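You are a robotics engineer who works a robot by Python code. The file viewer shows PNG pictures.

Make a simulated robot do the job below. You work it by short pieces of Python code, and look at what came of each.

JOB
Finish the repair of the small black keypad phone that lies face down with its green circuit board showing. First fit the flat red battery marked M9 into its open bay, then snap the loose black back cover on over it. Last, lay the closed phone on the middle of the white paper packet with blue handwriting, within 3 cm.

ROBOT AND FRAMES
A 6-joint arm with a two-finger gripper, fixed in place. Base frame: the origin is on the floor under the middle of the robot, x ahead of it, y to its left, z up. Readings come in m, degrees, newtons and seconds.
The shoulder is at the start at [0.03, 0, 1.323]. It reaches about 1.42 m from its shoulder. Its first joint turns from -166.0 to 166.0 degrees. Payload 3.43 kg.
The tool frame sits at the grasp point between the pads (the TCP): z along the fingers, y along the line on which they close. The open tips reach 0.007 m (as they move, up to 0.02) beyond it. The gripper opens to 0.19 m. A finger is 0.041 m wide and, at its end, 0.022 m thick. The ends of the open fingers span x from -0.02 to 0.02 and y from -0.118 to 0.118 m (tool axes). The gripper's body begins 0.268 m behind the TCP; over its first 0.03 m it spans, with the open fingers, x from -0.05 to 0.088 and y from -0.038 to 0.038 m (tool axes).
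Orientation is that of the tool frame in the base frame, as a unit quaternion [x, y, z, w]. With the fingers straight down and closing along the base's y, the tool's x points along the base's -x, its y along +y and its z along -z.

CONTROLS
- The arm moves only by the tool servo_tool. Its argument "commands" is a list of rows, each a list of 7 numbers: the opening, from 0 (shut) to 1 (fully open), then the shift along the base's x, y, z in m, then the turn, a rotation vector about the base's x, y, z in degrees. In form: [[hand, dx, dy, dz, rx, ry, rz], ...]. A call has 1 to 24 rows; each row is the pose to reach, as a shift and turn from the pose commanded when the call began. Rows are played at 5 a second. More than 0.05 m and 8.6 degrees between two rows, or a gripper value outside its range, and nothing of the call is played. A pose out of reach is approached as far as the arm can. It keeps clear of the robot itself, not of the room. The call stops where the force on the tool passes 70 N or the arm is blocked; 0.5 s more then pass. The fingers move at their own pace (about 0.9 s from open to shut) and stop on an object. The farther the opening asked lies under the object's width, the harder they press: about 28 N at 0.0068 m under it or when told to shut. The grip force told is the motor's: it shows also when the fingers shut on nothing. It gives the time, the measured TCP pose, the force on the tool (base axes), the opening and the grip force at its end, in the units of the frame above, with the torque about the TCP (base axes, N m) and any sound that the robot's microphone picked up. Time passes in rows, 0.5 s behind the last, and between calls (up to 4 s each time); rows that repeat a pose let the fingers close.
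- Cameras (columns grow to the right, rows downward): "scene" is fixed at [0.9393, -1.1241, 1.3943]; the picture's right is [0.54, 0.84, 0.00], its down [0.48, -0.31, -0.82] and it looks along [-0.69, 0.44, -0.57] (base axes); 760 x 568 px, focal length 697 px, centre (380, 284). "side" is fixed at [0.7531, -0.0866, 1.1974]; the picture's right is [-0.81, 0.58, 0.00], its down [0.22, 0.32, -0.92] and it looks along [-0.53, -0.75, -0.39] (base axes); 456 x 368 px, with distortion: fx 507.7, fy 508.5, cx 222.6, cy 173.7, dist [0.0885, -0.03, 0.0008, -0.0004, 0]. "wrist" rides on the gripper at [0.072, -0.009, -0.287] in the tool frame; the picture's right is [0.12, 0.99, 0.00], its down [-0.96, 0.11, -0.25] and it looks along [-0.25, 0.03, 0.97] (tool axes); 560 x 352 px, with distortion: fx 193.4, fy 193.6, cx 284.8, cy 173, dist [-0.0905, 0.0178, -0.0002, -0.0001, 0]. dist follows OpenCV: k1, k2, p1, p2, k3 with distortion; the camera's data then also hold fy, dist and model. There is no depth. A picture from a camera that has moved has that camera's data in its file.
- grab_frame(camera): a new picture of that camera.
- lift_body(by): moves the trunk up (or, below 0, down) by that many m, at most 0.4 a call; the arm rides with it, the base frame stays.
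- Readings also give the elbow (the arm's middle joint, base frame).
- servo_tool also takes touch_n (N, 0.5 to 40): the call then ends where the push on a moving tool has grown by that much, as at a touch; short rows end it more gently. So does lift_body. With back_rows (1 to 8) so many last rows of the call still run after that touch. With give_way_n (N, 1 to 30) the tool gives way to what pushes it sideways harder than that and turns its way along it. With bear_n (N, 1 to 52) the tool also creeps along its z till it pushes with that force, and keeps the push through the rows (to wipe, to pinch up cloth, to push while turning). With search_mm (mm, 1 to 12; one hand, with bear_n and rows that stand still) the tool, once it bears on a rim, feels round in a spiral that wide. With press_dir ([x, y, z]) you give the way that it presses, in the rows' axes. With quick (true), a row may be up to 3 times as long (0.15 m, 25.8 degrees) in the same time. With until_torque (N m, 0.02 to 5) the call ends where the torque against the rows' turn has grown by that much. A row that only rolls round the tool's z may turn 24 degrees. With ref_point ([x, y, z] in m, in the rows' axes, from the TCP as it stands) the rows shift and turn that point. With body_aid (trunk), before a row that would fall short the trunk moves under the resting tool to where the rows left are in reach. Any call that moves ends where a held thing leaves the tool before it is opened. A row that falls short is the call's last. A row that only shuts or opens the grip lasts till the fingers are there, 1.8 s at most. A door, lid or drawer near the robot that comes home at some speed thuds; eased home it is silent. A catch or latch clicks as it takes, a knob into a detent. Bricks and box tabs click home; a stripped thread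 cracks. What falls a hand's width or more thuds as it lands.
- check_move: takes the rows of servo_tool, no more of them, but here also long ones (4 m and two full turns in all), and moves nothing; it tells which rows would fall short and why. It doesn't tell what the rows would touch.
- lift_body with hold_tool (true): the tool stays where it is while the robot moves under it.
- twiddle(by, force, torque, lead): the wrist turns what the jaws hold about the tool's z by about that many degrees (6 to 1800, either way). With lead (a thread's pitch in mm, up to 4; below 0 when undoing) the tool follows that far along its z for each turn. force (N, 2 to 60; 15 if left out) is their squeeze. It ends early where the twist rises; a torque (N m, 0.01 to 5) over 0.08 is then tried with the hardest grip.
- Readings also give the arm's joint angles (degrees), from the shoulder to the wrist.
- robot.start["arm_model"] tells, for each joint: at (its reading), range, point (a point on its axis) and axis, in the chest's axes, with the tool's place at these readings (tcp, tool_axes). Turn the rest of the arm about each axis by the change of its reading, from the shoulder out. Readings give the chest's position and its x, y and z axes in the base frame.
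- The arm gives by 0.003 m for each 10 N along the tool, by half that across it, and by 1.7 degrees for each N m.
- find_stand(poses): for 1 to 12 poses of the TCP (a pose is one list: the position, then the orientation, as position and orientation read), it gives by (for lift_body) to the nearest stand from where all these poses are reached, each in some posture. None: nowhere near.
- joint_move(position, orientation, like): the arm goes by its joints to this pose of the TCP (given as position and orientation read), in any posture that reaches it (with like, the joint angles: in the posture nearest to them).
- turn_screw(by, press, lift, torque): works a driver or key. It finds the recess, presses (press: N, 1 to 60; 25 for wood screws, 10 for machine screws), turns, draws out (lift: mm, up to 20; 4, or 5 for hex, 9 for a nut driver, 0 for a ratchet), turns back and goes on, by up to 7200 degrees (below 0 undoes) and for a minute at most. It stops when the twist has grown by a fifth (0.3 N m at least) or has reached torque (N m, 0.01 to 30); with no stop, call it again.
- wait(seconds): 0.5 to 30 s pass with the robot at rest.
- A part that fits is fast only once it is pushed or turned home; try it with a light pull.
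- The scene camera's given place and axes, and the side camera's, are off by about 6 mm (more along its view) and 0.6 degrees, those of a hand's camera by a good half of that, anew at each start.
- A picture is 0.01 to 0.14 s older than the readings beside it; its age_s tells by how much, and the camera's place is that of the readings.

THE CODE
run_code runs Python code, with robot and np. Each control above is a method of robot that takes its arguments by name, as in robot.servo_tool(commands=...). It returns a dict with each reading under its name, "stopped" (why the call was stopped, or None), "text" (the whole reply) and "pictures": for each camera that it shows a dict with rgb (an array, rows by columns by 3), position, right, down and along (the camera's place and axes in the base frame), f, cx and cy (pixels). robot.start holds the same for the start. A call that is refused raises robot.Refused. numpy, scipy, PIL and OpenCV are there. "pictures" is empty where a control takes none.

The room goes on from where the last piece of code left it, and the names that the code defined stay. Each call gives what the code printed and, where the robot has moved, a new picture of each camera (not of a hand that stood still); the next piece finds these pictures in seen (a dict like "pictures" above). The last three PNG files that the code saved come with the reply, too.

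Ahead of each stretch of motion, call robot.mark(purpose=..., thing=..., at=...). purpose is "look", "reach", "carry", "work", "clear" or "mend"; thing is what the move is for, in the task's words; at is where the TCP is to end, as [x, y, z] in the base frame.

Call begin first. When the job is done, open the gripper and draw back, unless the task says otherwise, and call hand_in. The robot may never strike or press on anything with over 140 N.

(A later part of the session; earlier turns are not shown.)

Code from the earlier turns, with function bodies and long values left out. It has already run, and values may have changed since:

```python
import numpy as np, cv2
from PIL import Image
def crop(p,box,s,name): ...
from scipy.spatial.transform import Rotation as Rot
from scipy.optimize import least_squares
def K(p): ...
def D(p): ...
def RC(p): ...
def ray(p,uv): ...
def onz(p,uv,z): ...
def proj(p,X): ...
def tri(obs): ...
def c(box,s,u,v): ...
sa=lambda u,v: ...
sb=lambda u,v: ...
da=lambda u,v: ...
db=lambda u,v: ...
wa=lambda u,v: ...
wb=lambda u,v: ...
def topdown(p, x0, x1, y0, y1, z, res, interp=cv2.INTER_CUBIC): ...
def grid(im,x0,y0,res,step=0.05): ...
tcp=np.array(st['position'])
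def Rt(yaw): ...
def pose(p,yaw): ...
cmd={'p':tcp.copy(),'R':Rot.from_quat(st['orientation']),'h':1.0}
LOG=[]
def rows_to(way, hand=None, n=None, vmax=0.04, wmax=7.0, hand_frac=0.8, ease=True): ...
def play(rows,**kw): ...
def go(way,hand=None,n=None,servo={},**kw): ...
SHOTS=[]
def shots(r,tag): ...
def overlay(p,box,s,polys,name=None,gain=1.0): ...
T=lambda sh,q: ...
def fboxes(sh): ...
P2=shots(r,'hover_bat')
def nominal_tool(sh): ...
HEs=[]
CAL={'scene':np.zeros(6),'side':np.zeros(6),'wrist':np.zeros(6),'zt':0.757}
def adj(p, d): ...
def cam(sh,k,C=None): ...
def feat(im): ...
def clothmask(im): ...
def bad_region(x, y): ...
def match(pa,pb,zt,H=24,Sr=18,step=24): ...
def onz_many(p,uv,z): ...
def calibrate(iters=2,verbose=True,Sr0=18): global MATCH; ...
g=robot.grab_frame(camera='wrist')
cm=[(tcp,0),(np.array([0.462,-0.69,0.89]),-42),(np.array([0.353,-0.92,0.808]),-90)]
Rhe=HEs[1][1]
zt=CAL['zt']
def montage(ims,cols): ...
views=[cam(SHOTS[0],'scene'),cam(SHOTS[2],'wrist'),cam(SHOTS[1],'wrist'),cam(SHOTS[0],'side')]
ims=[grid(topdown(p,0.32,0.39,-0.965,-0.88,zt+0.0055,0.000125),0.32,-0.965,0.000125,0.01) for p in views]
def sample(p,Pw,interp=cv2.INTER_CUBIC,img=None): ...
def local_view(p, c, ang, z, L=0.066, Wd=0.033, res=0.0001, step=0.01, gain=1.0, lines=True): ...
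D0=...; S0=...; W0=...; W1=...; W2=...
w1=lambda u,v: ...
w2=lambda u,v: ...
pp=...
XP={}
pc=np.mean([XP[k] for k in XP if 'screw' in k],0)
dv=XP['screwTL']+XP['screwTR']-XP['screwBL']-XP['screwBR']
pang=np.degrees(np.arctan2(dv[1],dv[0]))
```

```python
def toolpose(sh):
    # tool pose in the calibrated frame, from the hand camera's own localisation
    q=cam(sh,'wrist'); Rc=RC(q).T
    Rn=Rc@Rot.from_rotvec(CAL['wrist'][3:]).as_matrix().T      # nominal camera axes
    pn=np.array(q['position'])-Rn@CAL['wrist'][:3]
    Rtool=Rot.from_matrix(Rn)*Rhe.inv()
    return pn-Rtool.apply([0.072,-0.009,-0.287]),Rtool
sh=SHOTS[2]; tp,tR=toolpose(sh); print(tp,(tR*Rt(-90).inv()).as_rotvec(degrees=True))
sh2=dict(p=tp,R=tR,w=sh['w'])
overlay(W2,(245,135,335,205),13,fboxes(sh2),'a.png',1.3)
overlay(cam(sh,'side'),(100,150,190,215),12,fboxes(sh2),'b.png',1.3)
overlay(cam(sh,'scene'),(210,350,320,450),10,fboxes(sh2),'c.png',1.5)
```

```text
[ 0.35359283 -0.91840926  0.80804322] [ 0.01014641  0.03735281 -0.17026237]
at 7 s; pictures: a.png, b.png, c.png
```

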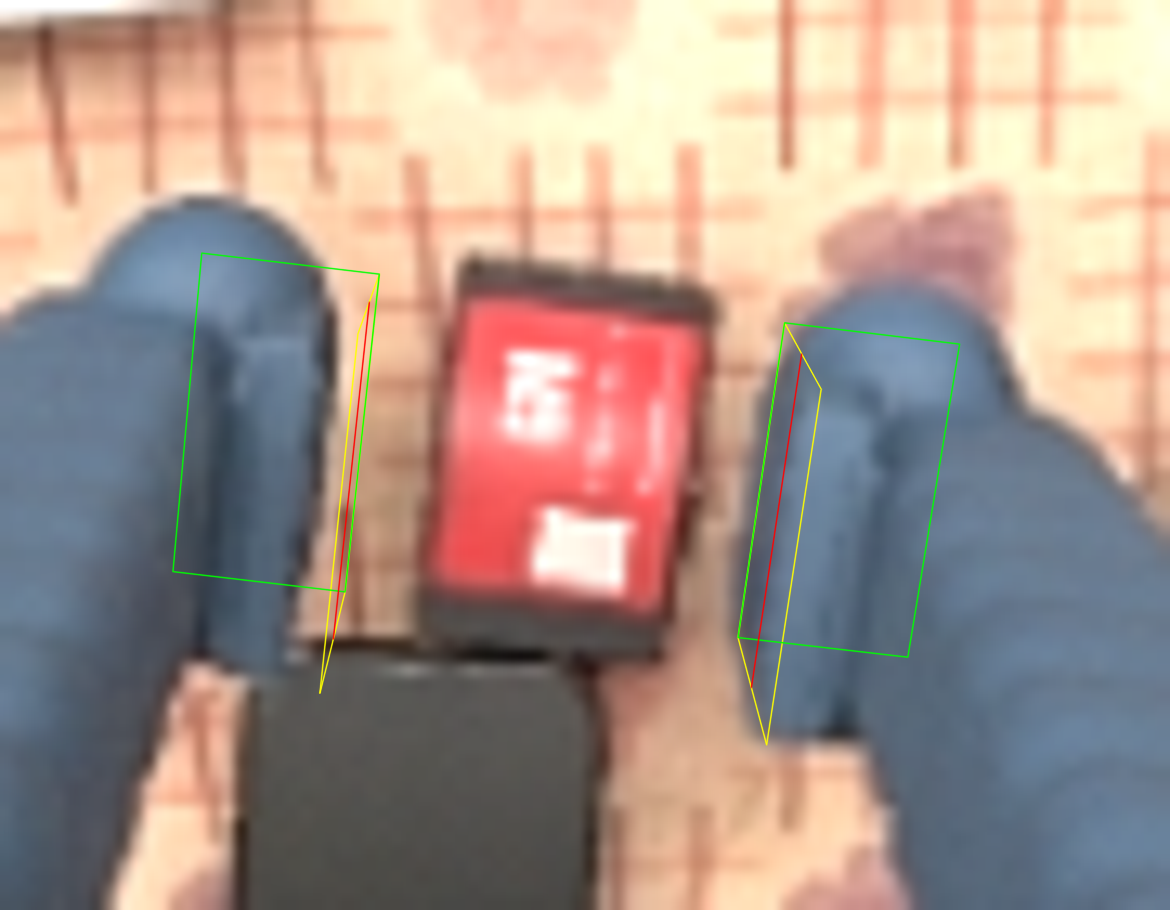

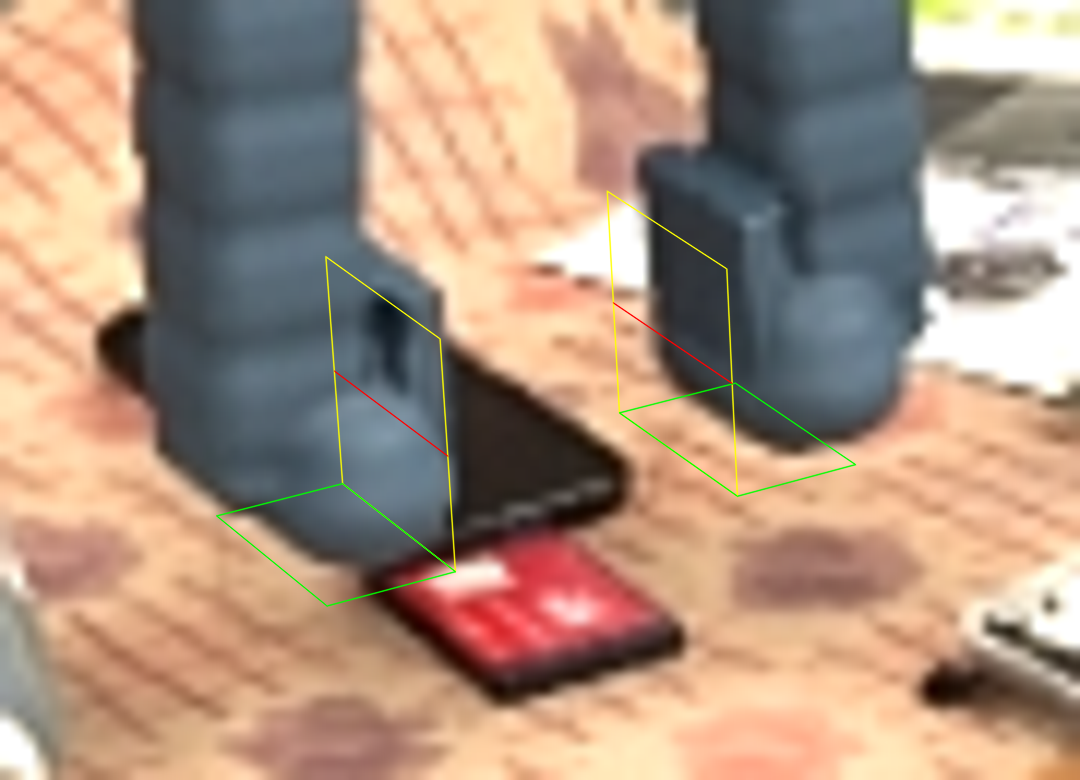

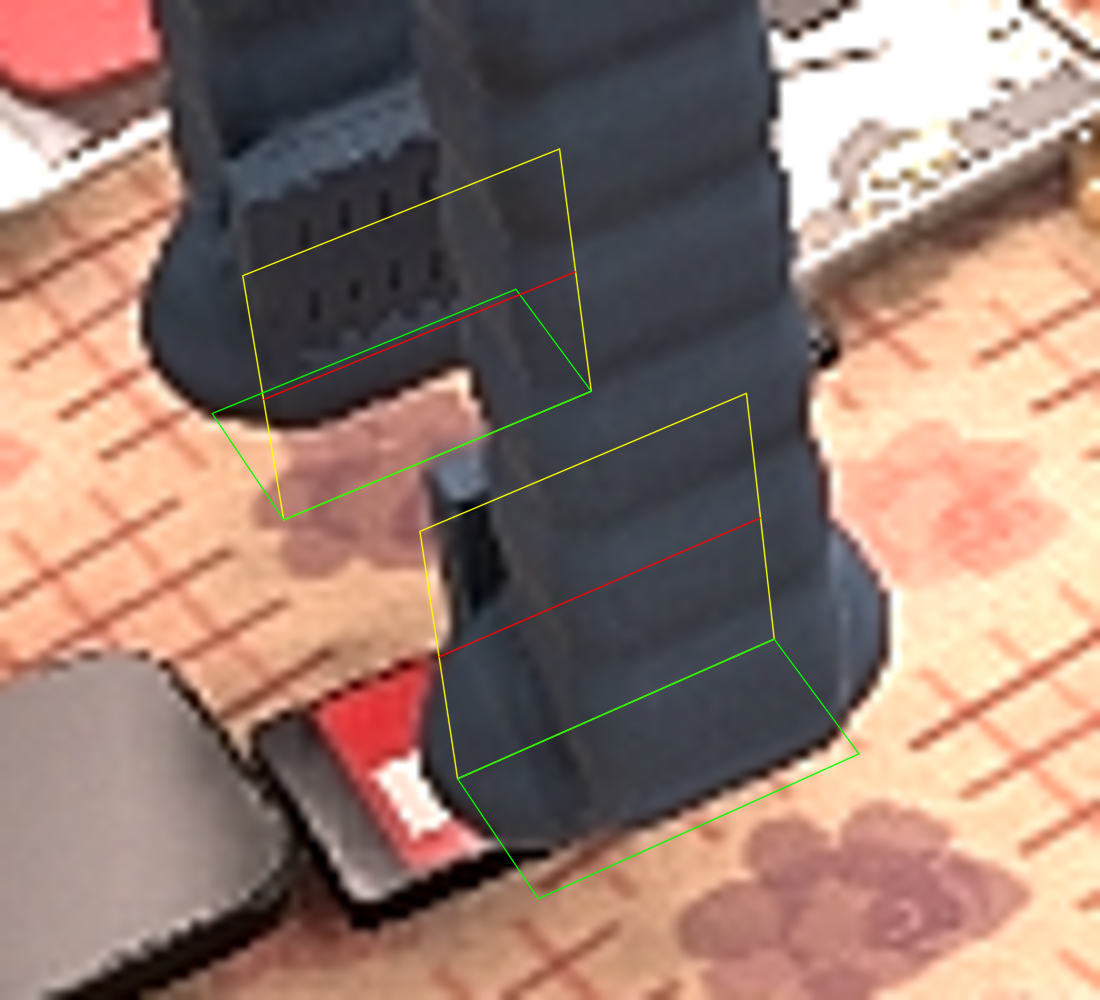

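```python
S2,D2=cam(sh,'scene'),cam(sh,'side')
ww=lambda u,v:c((245,135),13,u,v); dd=lambda u,v:c((100,150),12,u,v); ss=lambda u,v:c((210,350),10,u,v)
for k,o in {'L+':[(W2,ww(305,345)),(D2,dd(745,222))],'L-':[(W2,ww(278,672)),(D2,dd(640,165)),(S2,ss(240,208))],'R+':[(W2,ww(812,405)),(D2,dd(441,293))],'R-':[(W2,ww(762,738)),(S2,ss(428,462))]}.items():
    X,r_=tri(o); print(k,np.round(tR.inv().apply(X-tp)*1000,1),r_)
for k,uv in {'L':ww(205,197),'R':ww(903,283)}.items():
    print(k,np.round(tR.inv().apply(onz(W2,uv,tp[2]-0.003)-tp)*1000,1))
```

```text
L+ [ 19.7 -29.9 -26.7] [array([0.3, 0.2]), array([ 0.2, -0. ])]
L- [-17.4 -30.1 -24.8] [array([-0.3,  0.2]), array([ 0. , -0.2]), array([0.5, 0.4])]
R+ [ 19.8  23.8 -27. ] [array([0.2, 0.1]), array([0.2, 0. ])]
R- [-17.4  23.4 -27.6] [array([-0.1,  0.2]), array([0.2, 0. ])]
L [ 29.9 -45.5   3. ]
R [29.6 36.2  3. ]
at 7 s; pictures: none, as the robot has not moved
```

```python
FOFF=np.array([0.0012,-0.0033,0])
fc=tp+tR.apply(FOFF)
dxy=np.array([0.355,-0.923])-fc[:2]; print(dxy)
dz=[-0.003,-0.008,-0.013,-0.018,-0.022,-0.025]+list(-0.026-0.001*np.arange(12))
fr=[0.25,0.6,0.9]+[1]*15
rows=[[cmd['h'],dxy[0]*f,dxy[1]*f,float(z),0,0,-0.7*f] for f,z in zip(fr,dz)]
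before=dict(cmd)
r=play(rows,touch_n=2.5)
P3=shots(r,'touch_table')
```

```text
[ 0.00470359 -0.00580054]
time: 9.3
position: [0.358, -0.9245, 0.7801]
orientation: [0.711, 0.703, 0.002, 0.0]
force: [-0.6, 0.7, 1.3]
ft_torque: [-0.02, -0.02, 0.01]
grip_width: 0.0503
grip_force: 0.0
joint angles: [70.5, 84.2, 0.0, 30.4, 0.0, 65.4, 20.1]
elbow: [0.2221, -0.5418, 1.3329]
joints allow a turn about the tool's z of: [150.0, -190.0]
trunk travel left (down, up): [-0.3, 0.14]
chest position: [-0.0006, -0.0006, 1.3204]
chest axes: [[1.0, 0.0, -0.0004], [0.0, 1.0, 0.0], [0.0004, 0.0, 1.0]]
stopped in row 11: the force on the tool changed by as much as was asked; the commanded pose now lies on the row's line, as far along as the tool got
cmd [ 0.358  -0.9245  0.7801] n rows 18
at 9 s; pictures: scene, wrist, side
```

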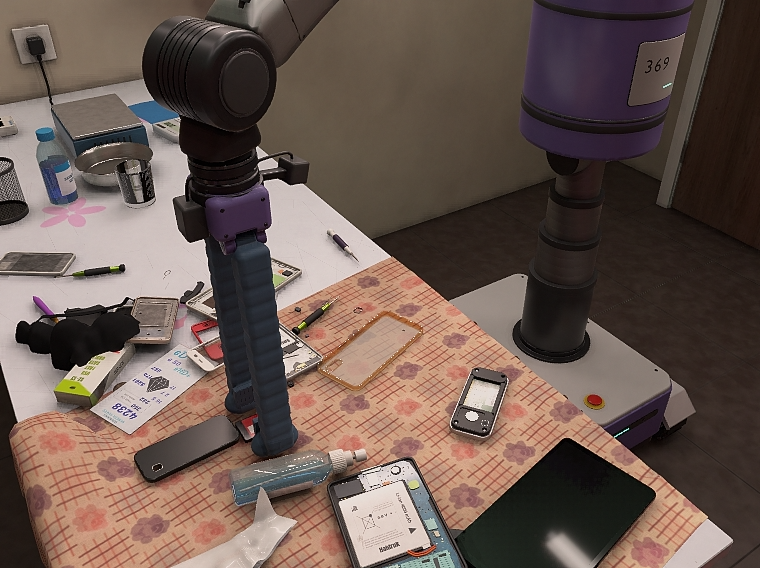

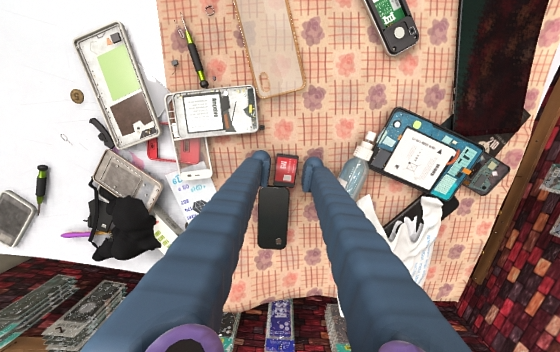

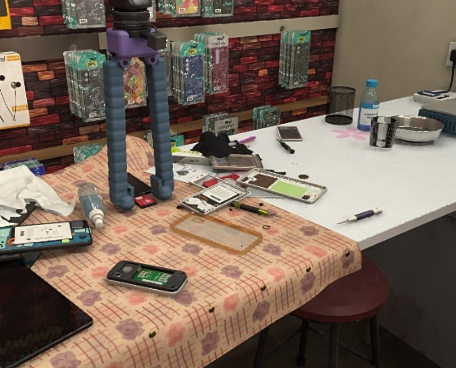

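```python
def localize(sh,iters=2,verbose=True):
    # refine this hand picture's place against the cloth, with the other cameras fixed
    sh.setdefault('dpose',np.zeros(6))
    for it in range(iters):
        ref=cam(SHOTS[0],'scene'); m=match(ref,cam(sh,'wrist'),CAL['zt'],Sr=14 if it==0 else 5)
        X=onz_many(ref,m[:,:2],CAL['zt']); q=adj(sh['pics']['wrist'],CAL['wrist'])
        s=least_squares(lambda v:np.r_[(proj(adj(q,v),X)-m[:,2:]).ravel()/0.2,v/np.r_[[.002]*3,[.003]*3]],sh['dpose'],x_scale=0.001,loss='soft_l1')
        sh['dpose']=s.x
    if verbose: print(sh['tag'],len(m),'rms',round(float(np.sqrt((s.fun[:-6]**2).mean())*0.2),3),np.round(s.x*1000,1))
def fcenter(sh):
    tp,tR=toolpose(sh); return tp+tR.apply(FOFF),tR
sh=SHOTS[-1]; localize(sh); fc,tR=fcenter(sh); print(fc,(tR*Rt(-90).inv()).as_rotvec(degrees=True))
sh2=dict(p=fc,R=tR,w=sh['w'])
overlay(cam(sh,'wrist'),(245,135,335,205),13,fboxes(sh2),'a.png',1.3)
overlay(cam(sh,'side'),(100,165,190,225),12,fboxes(sh2),'b.png',1.3)
overlay(cam(sh,'scene'),(210,370,320,470),10,fboxes(sh2),'c.png',1.5)
```

```text
touch_table 257 rms 0.098 [-0.4  0.9 -0.6  0.2 -0.3 -1.1]
[ 0.3556441  -0.92334936  0.7801221 ] [ 0.0830412   0.05460862 -0.65239703]
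at 9 s; pictures: a.png, b.png, c.png
```

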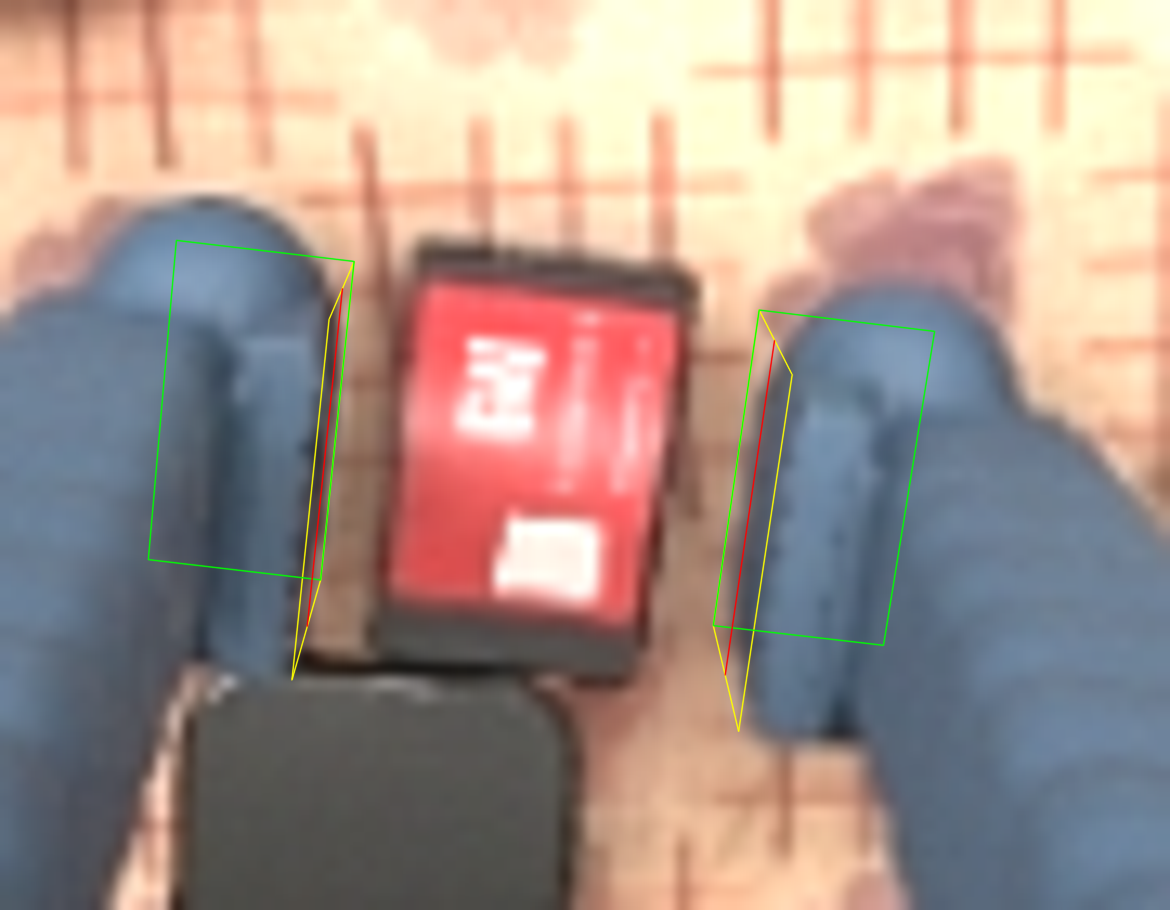

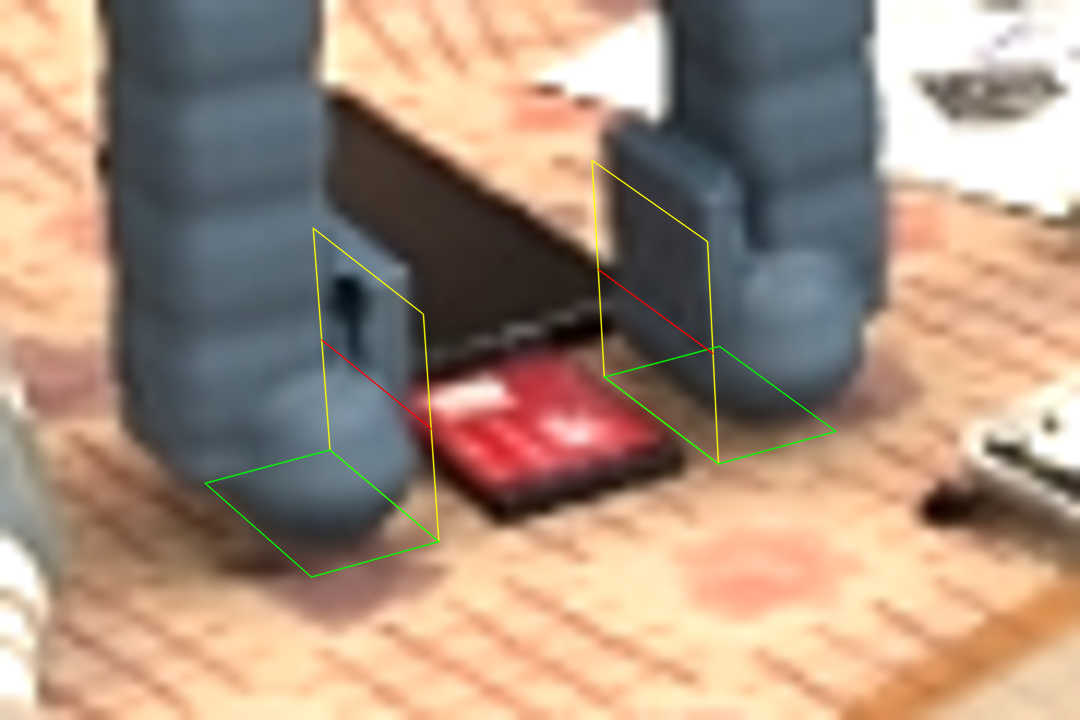

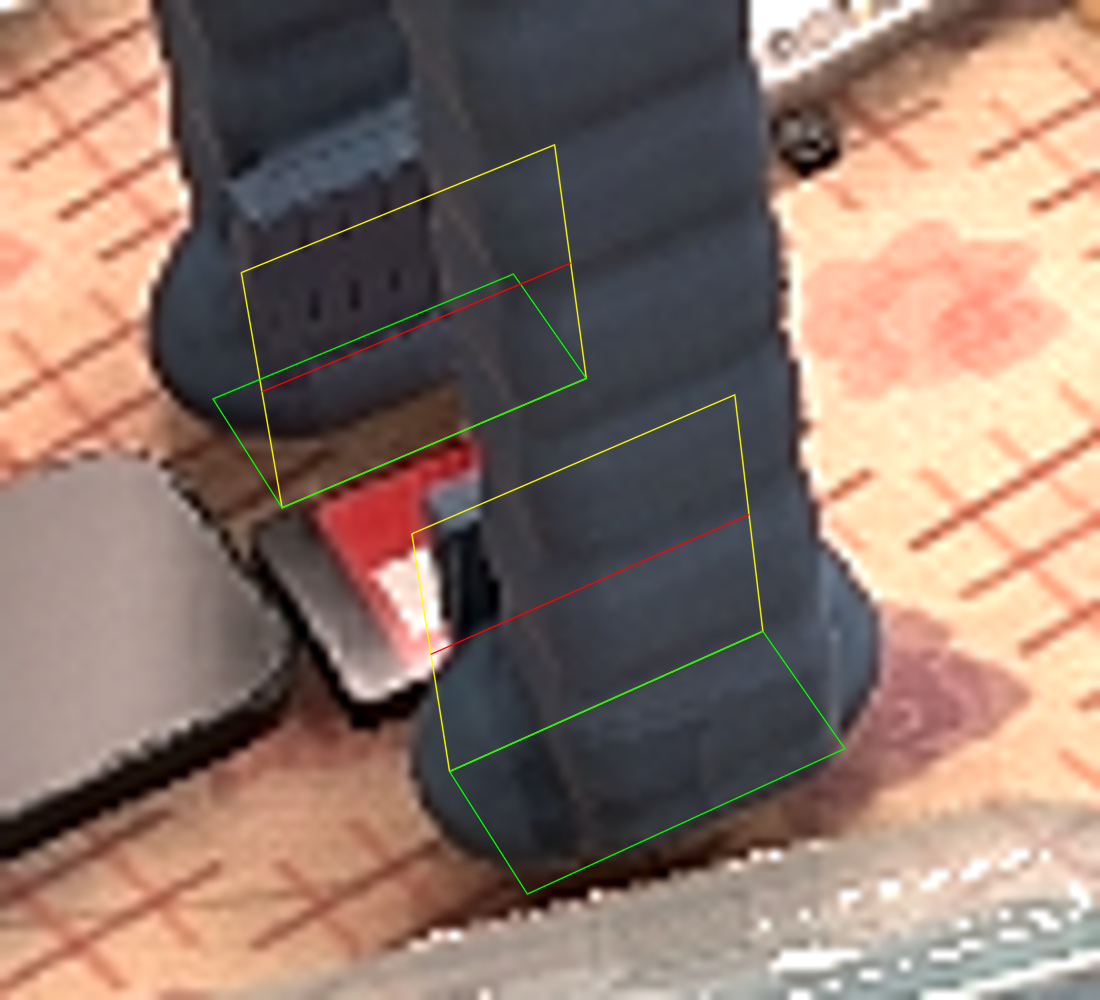

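```python
cmd['p']=np.r_[before['p'][:2]+dxy,0.7801]; cmd['R']=Rt(-90.7)
TIP=fc[2]-CAL['zt']; print('tip',TIP)
hw=lambda w:w/0.19
rows=[[hw(0.047),-0.0003,0,0.002,0,0,0],[hw(0.042),-0.0006,0,0.003,0,0,0],[hw(0.037),-0.0006,0,0.003,0,0,0],[hw(0.032),-0.0006,0,0.003,0,0,0],[hw(0.027),-0.0006,0,0.003,0,0,0],[hw(0.027),-0.0006,0,0.003,0,0,0]]
r=play(rows)
P4=shots(r,'grip_bat')
sh=SHOTS[-1]; localize(sh); fc,tR=fcenter(sh); print(fc,(tR*Rt(-90).inv()).as_rotvec(degrees=True))
sh2=dict(p=fc,R=tR,w=sh['w'])
overlay(cam(sh,'wrist'),(245,135,335,205),13,[],'a.png',1.3)
overlay(cam(sh,'side'),(100,165,190,225),12,[],'b.png',1.3)
```

```text
tip 0.01876348190113719
time: 11.3
position: [0.3577, -0.9233, 0.7838]
orientation: [0.711, 0.703, 0.0, 0.0]
force: [-0.8, 0.0, 1.2]
mean force: [-0.14, -0.05, 0.45]
ft_torque: [-0.02, 0.0, -0.04]
grip_width: 0.0271
grip_force: 0.5
joint angles: [70.5, 83.7, 0.0, 31.2, -0.1, 65.1, 20.1]
elbow: [0.2176, -0.5404, 1.3443]
joints allow a turn about the tool's z of: [150.0, -190.0]
trunk travel left (down, up): [-0.3, 0.14]
chest position: [-0.0005, -0.0007, 1.3204]
chest axes: [[1.0, 0.0, -0.0005], [0.0, 1.0, 0.0001], [0.0005, -0.0001, 1.0]]
cmd [ 0.3571 -0.9258  0.7831] n rows 6
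grip_bat 256 rms 0.097 [-0.2  0.7  0.7 -0.9 -0.  -0.7]
[ 0.35476199 -0.92320218  0.78299925] [ 0.02747832  0.09615449 -0.64986883]
at 11 s; pictures: scene, wrist, side, a.png, b.png
```

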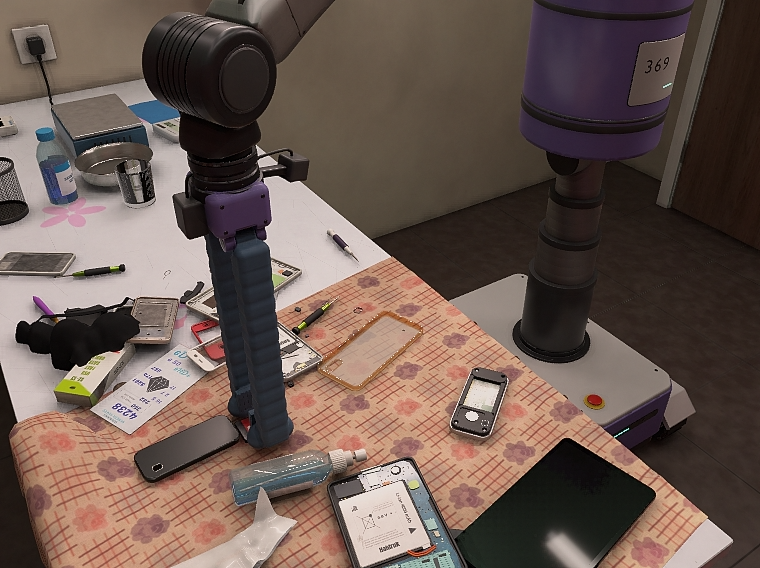

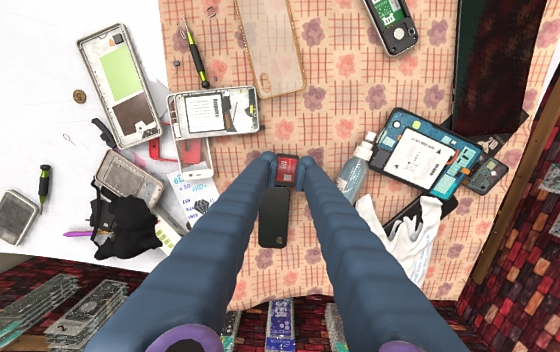

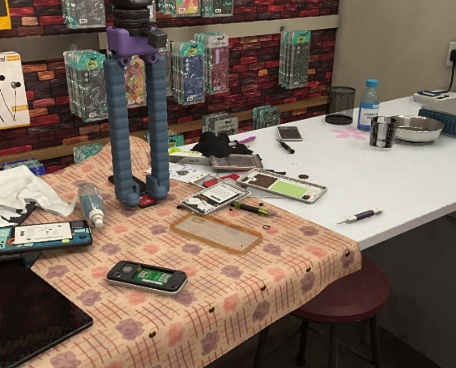

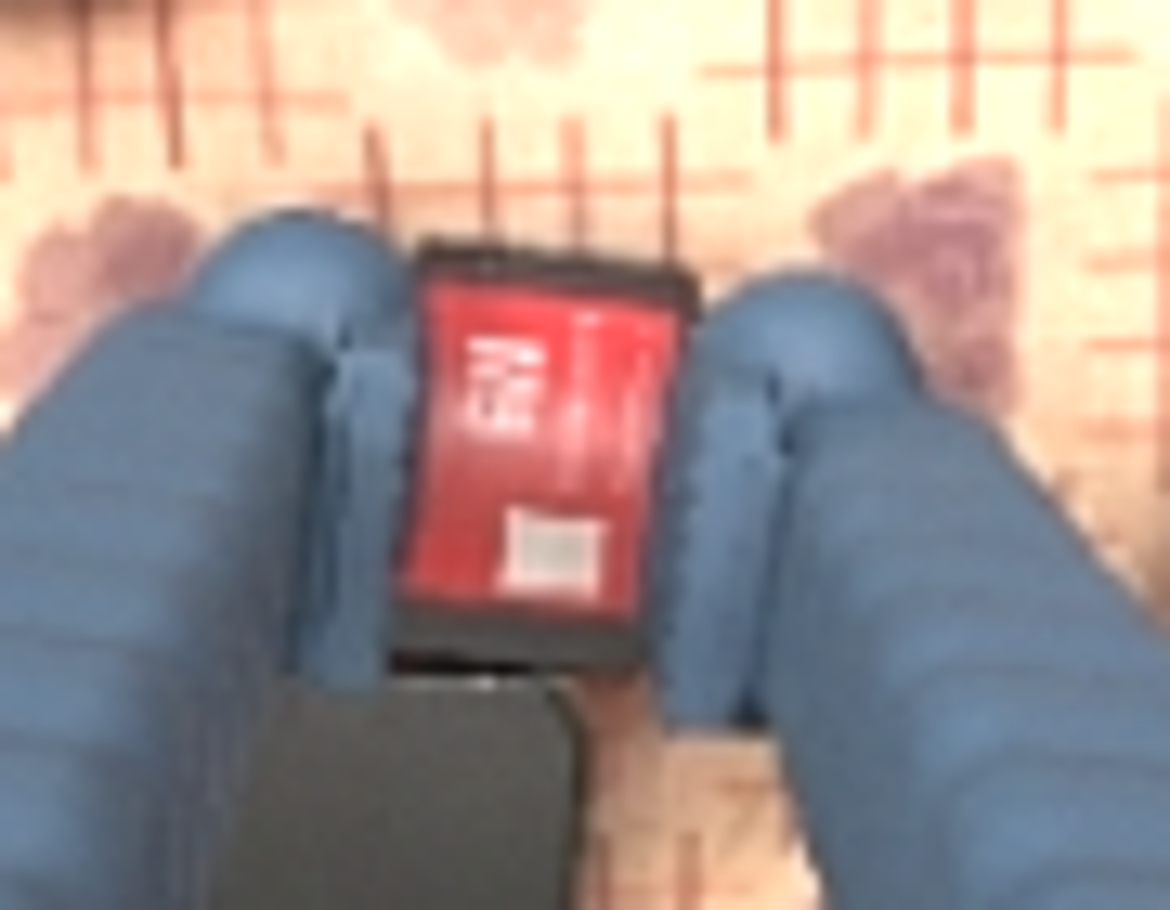

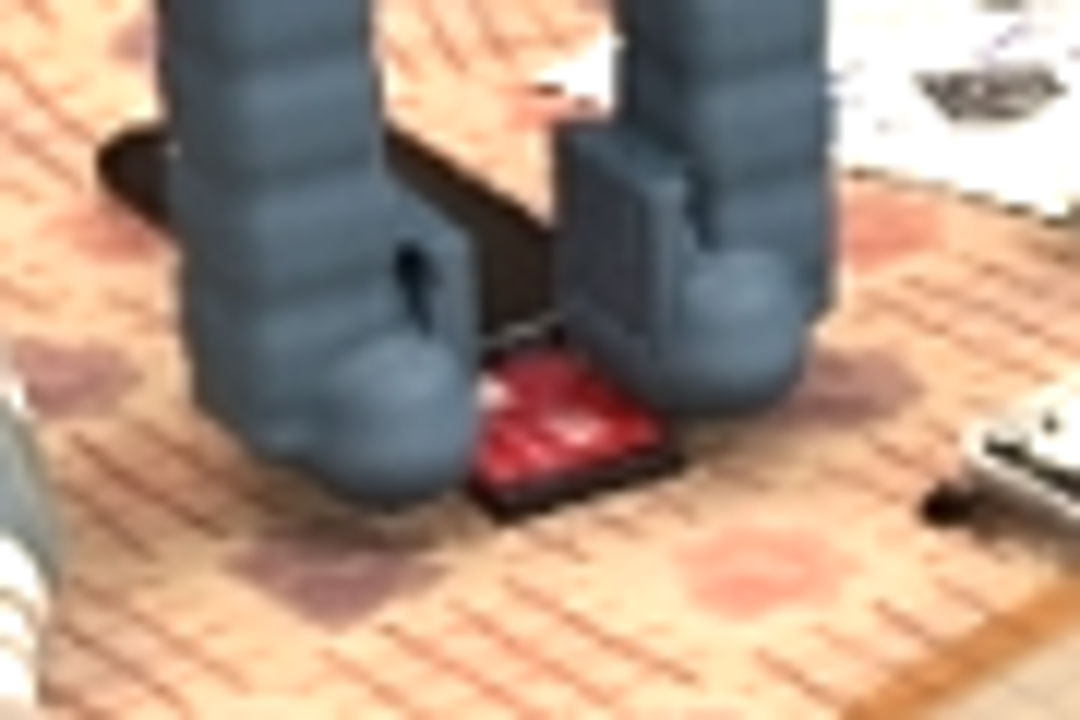

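```python
def capsule_outline(p,A,B,rad):
    # silhouette of a capsule as convex hull of projected sphere points
    g=np.random.RandomState(0).randn(3000,3); g/=np.linalg.norm(g,axis=1)[:,None]
    uv=proj(p,np.r_[A+rad*g,B+rad*g]).astype(np.float32)
    return cv2.convexHull(uv)[:,0]
def draw_caps(sh,k,box,s,par,gain=1.4):
    p=cam(sh,k); fc,tR=fcenter(sh); im=overlay(p,box,s,[],None,gain)
    hl,yo,zc,rad=par
    for sy in(-1,1):
        A=fc+tR.apply([hl,sy*(sh['w']/2+yo),zc]);B=fc+tR.apply([-hl,sy*(sh['w']/2+yo),zc])
        uv=(capsule_outline(p,A,B,rad)-np.array(box[:2]))*s
        cv2.polylines(im,[np.round(uv*16).astype(np.int32)],True,(255,255,0),1,cv2.LINE_AA,4)
    return im
par=(0.0145,0.0155,0.004,0.014)
Image.fromarray(montage([draw_caps(SHOTS[3],'side',(100,165,190,225),8,par),draw_caps(SHOTS[4],'side',(100,165,190,225),8,par),draw_caps(SHOTS[1],'side',(105,170,195,230),8,par),draw_caps(SHOTS[3],'wrist',(245,135,335,195),8,par)],2)).save('a.png')
Image.fromarray(montage([draw_caps(SHOTS[1],'scene',(410,280,540,360),9,par,1.8),draw_caps(SHOTS[4],'scene',(200,380,330,460),9,par,1.8)],1)).save('b.png')
```

```text
at 11 s; pictures: a.png, b.png
```

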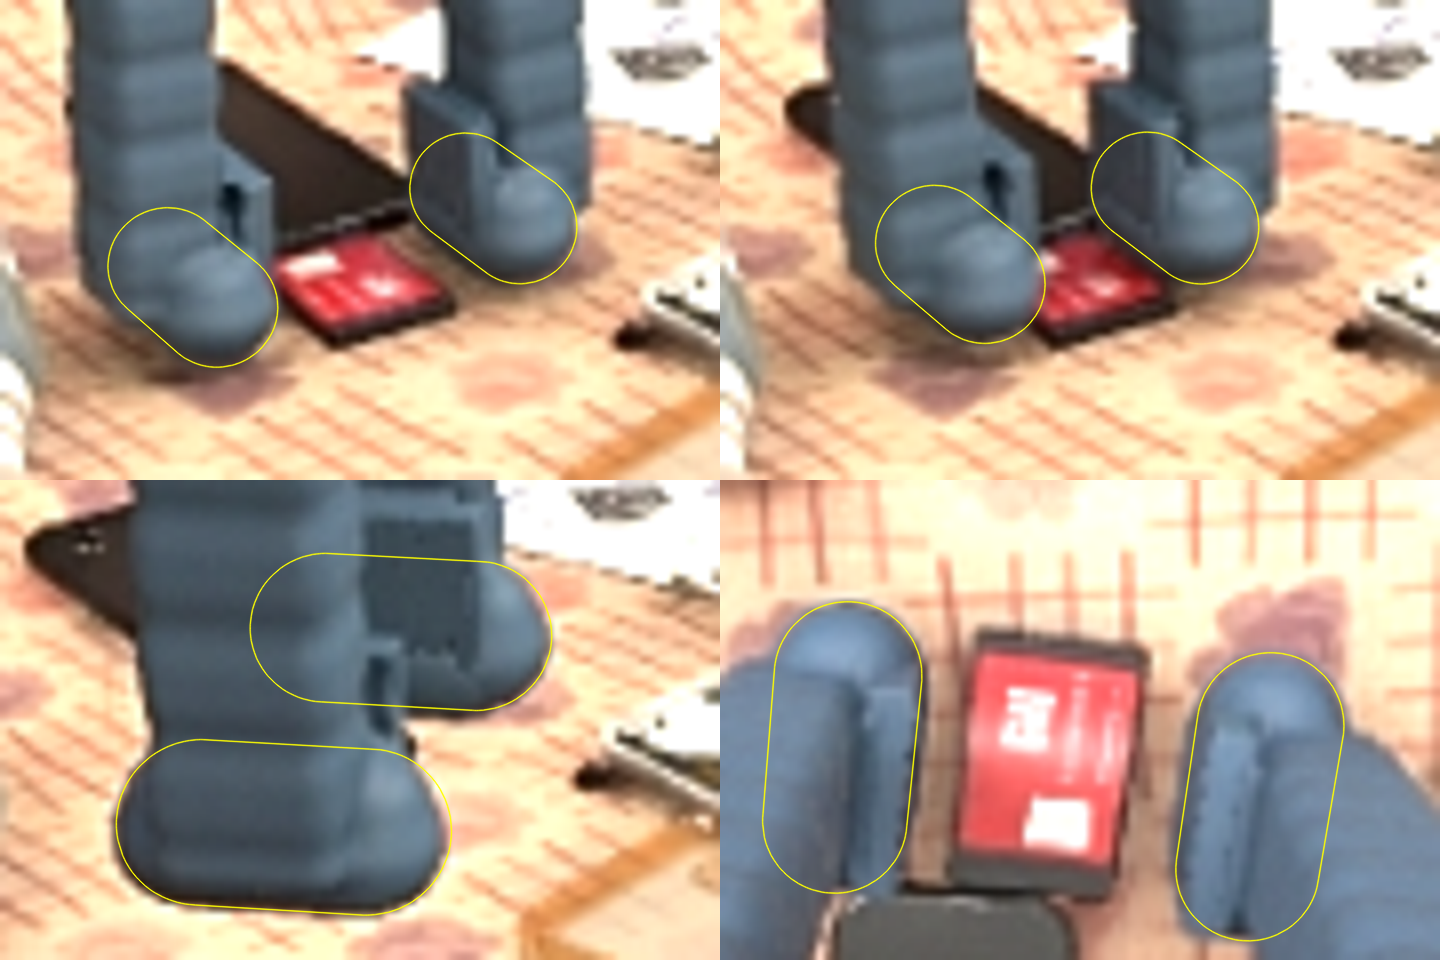

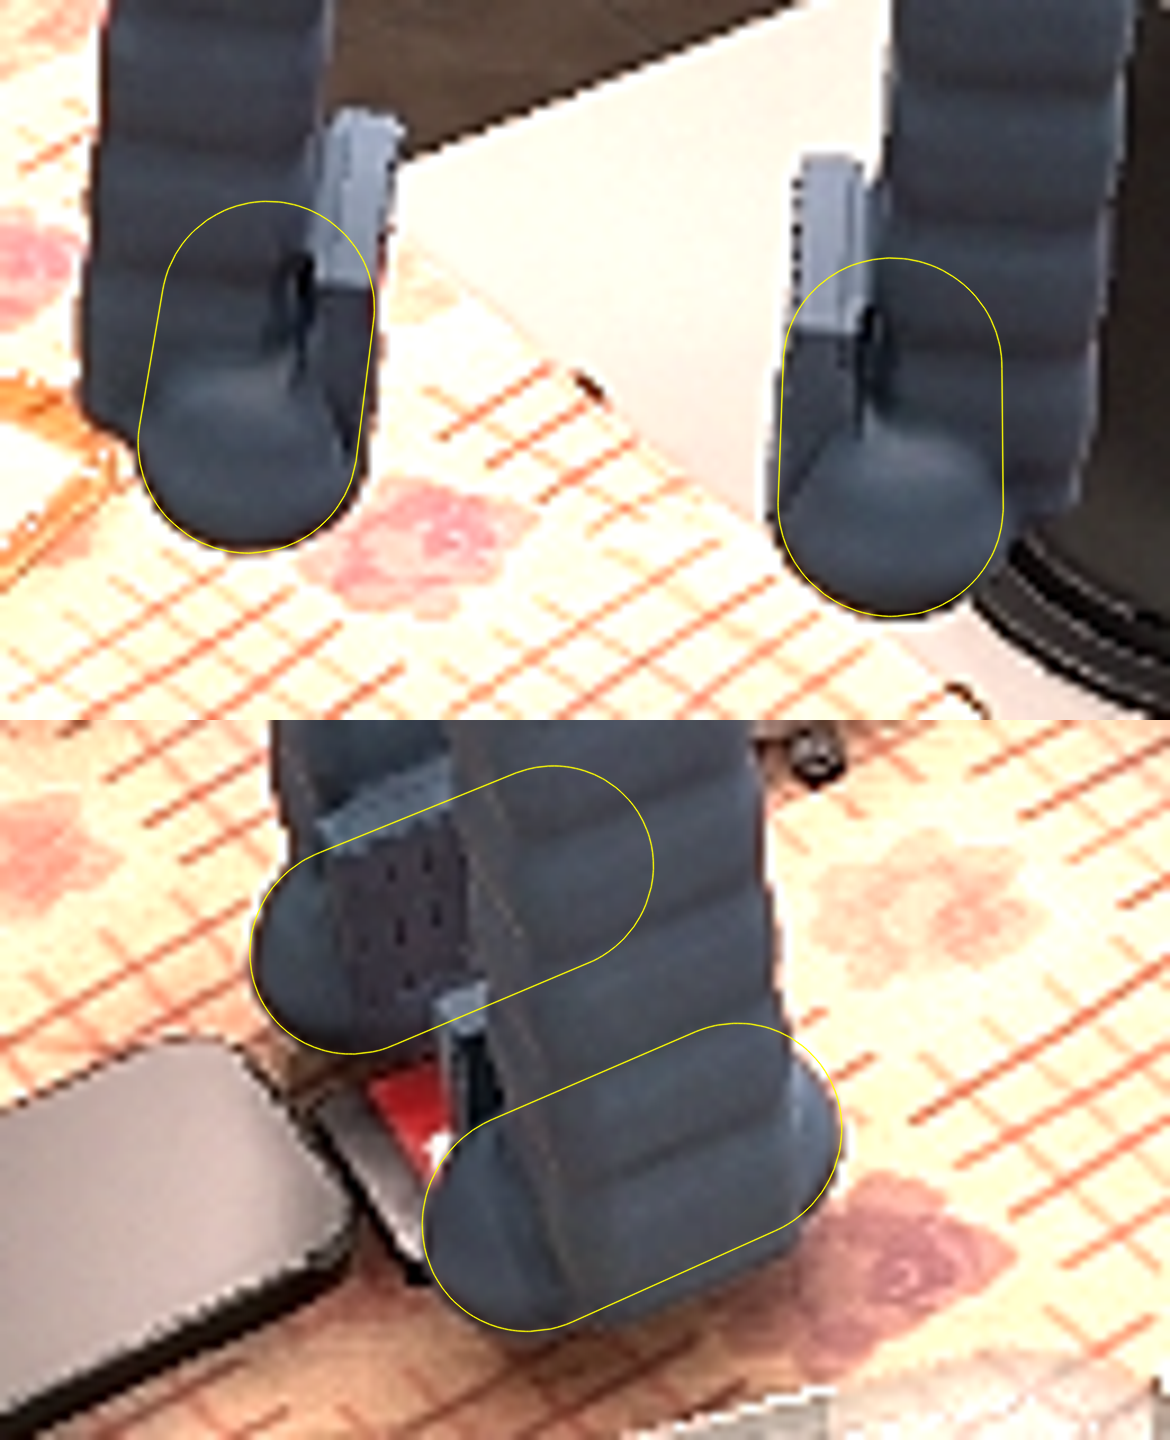

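```python
robot.mark(purpose='mend',thing='flat red battery marked M9',at=[0.357,-0.925,0.7805])
rows=[[hw(0.038),0.0002,0,0,0,0,0],[hw(0.038),0.0002,0,-0.0015,0,0,0],[hw(0.038),0.0002,0,-0.0027,0,0,0],[hw(0.034),0.0002,0,-0.0027,0,0,0],[hw(0.030),0.0002,0,-0.0027,0,0,0],[hw(0.026),0.0002,0,-0.0027,0,0,0],[hw(0.026),0.0002,0,-0.0027,0,0,0],[hw(0.026),0.0002,0,-0.0027,0,0,0]]
r=play(rows)
P5=shots(r,'grip_bat2')
sh=SHOTS[-1]; localize(sh); fc,tR=fcenter(sh); print(fc,(tR*Rt(-90).inv()).as_rotvec(degrees=True))
overlay(cam(sh,'wrist'),(245,135,335,205),13,[],'a.png',1.3)
overlay(cam(sh,'side'),(100,165,190,225),12,[],'b.png',1.3)
```

```text
time: 13.7
position: [0.3575, -0.9236, 0.7836]
orientation: [0.711, 0.703, 0.0, 0.0]
force: [-0.8, 0.7, 7.0]
mean force: [-0.18, 0.47, 5.91]
ft_torque: [0.0, 0.14, -0.02]
grip_width: 0.0264
grip_force: 1.3
joint angles: [70.5, 83.9, 0.0, 30.9, -0.1, 65.3, 20.2]
elbow: [0.2217, -0.5396, 1.3385]
joints allow a turn about the tool's z of: [150.0, -190.0]
trunk travel left (down, up): [-0.3, 0.14]
chest position: [-0.0006, -0.0003, 1.3204]
chest axes: [[1.0, 0.0001, -0.0003], [-0.0001, 1.0, -0.0002], [0.0003, 0.0002, 1.0]]
cmd [ 0.3573 -0.9258  0.7804] n rows 8
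grip_bat2 256 rms 0.098 [ 0.6  1.5 -0.2  0.8 -0.  -0.1]
[ 0.35501841 -0.92260949  0.78240555] [ 0.09498453  0.16536657 -0.67644345]
at 14 s; pictures: scene, wrist, side, a.png, b.png
```

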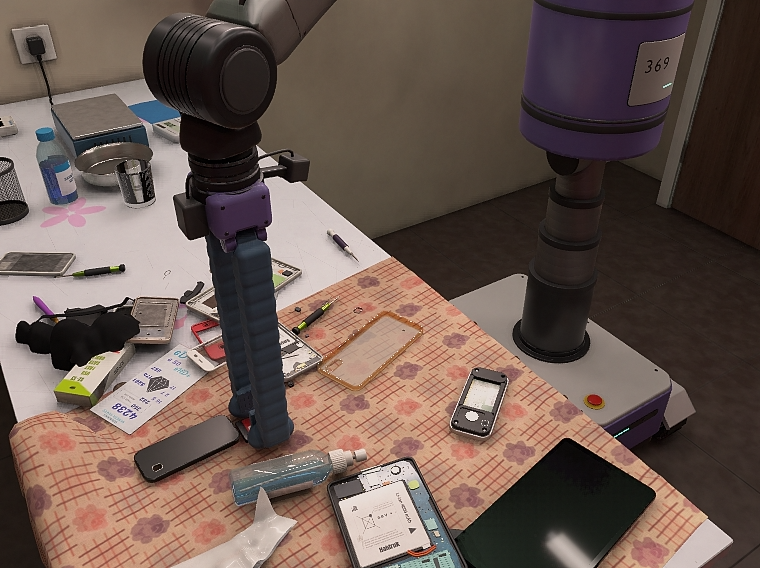

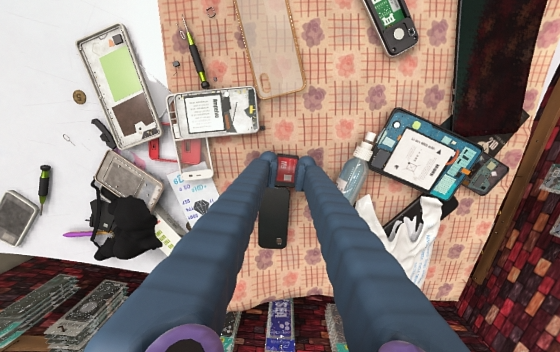

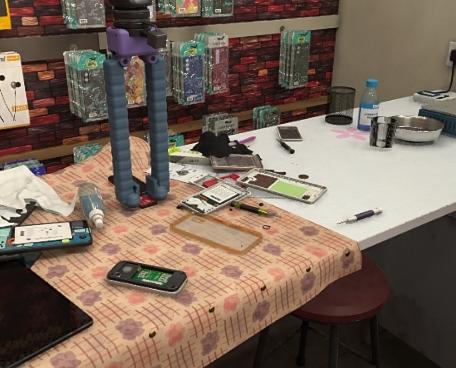

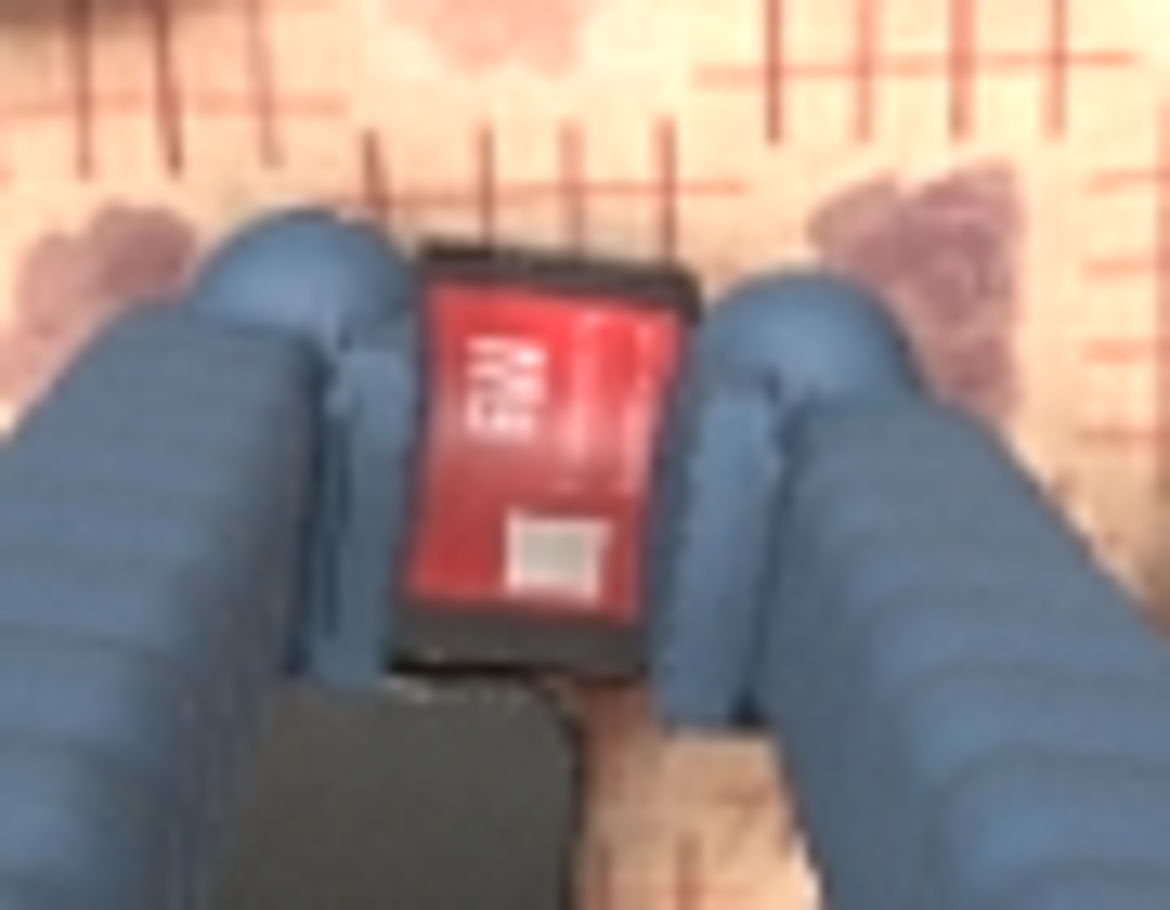

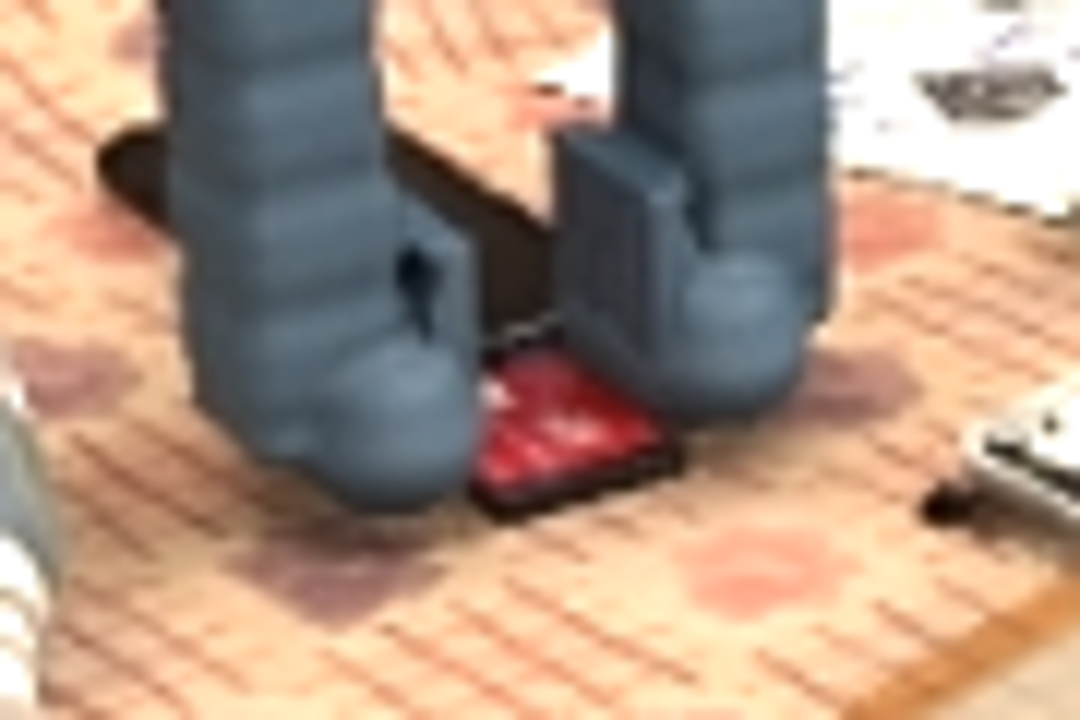

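```python
r=robot.wait(seconds=1.0); print(r['text'])
ims=[]
for i in (3,4,5):
    ims.append(local_view(cam(SHOTS[i],'wrist'),(0.355,-0.925),90,zt+0.0055,L=0.04,Wd=0.033,res=0.000125,gain=1.2))
ims.append(local_view(cam(SHOTS[2],'wrist'),(0.355,-0.925),90,zt+0.0055,L=0.04,Wd=0.033,res=0.000125,gain=1.2))
Image.fromarray(montage(ims,2)).save('a.png')
Image.fromarray(montage([overlay(cam(SHOTS[i],'scene'),(220,395,305,455),8,[],None,1.8) for i in (0,3,4,5)],2)).save('b.png')
```

```text
time: 14.7
position: [0.3575, -0.9236, 0.7836]
orientation: [0.711, 0.703, 0.0, 0.0]
force: [0.4, 0.6, 7.7]
mean force: [-0.3, 0.74, 6.27]
ft_torque: [0.01, 0.14, 0.0]
grip_width: 0.0264
grip_force: 1.2
joint angles: [70.5, 83.9, 0.0, 30.9, -0.1, 65.3, 20.2]
elbow: [0.2217, -0.5396, 1.3385]
trunk travel left (down, up): [-0.3, 0.14]
chest position: [-0.0006, -0.0003, 1.3204]
chest axes: [[1.0, 0.0001, -0.0003], [-0.0001, 1.0, -0.0002], [0.0003, 0.0002, 1.0]]
at 15 s; pictures: scene, wrist, side, a.png, b.png
```

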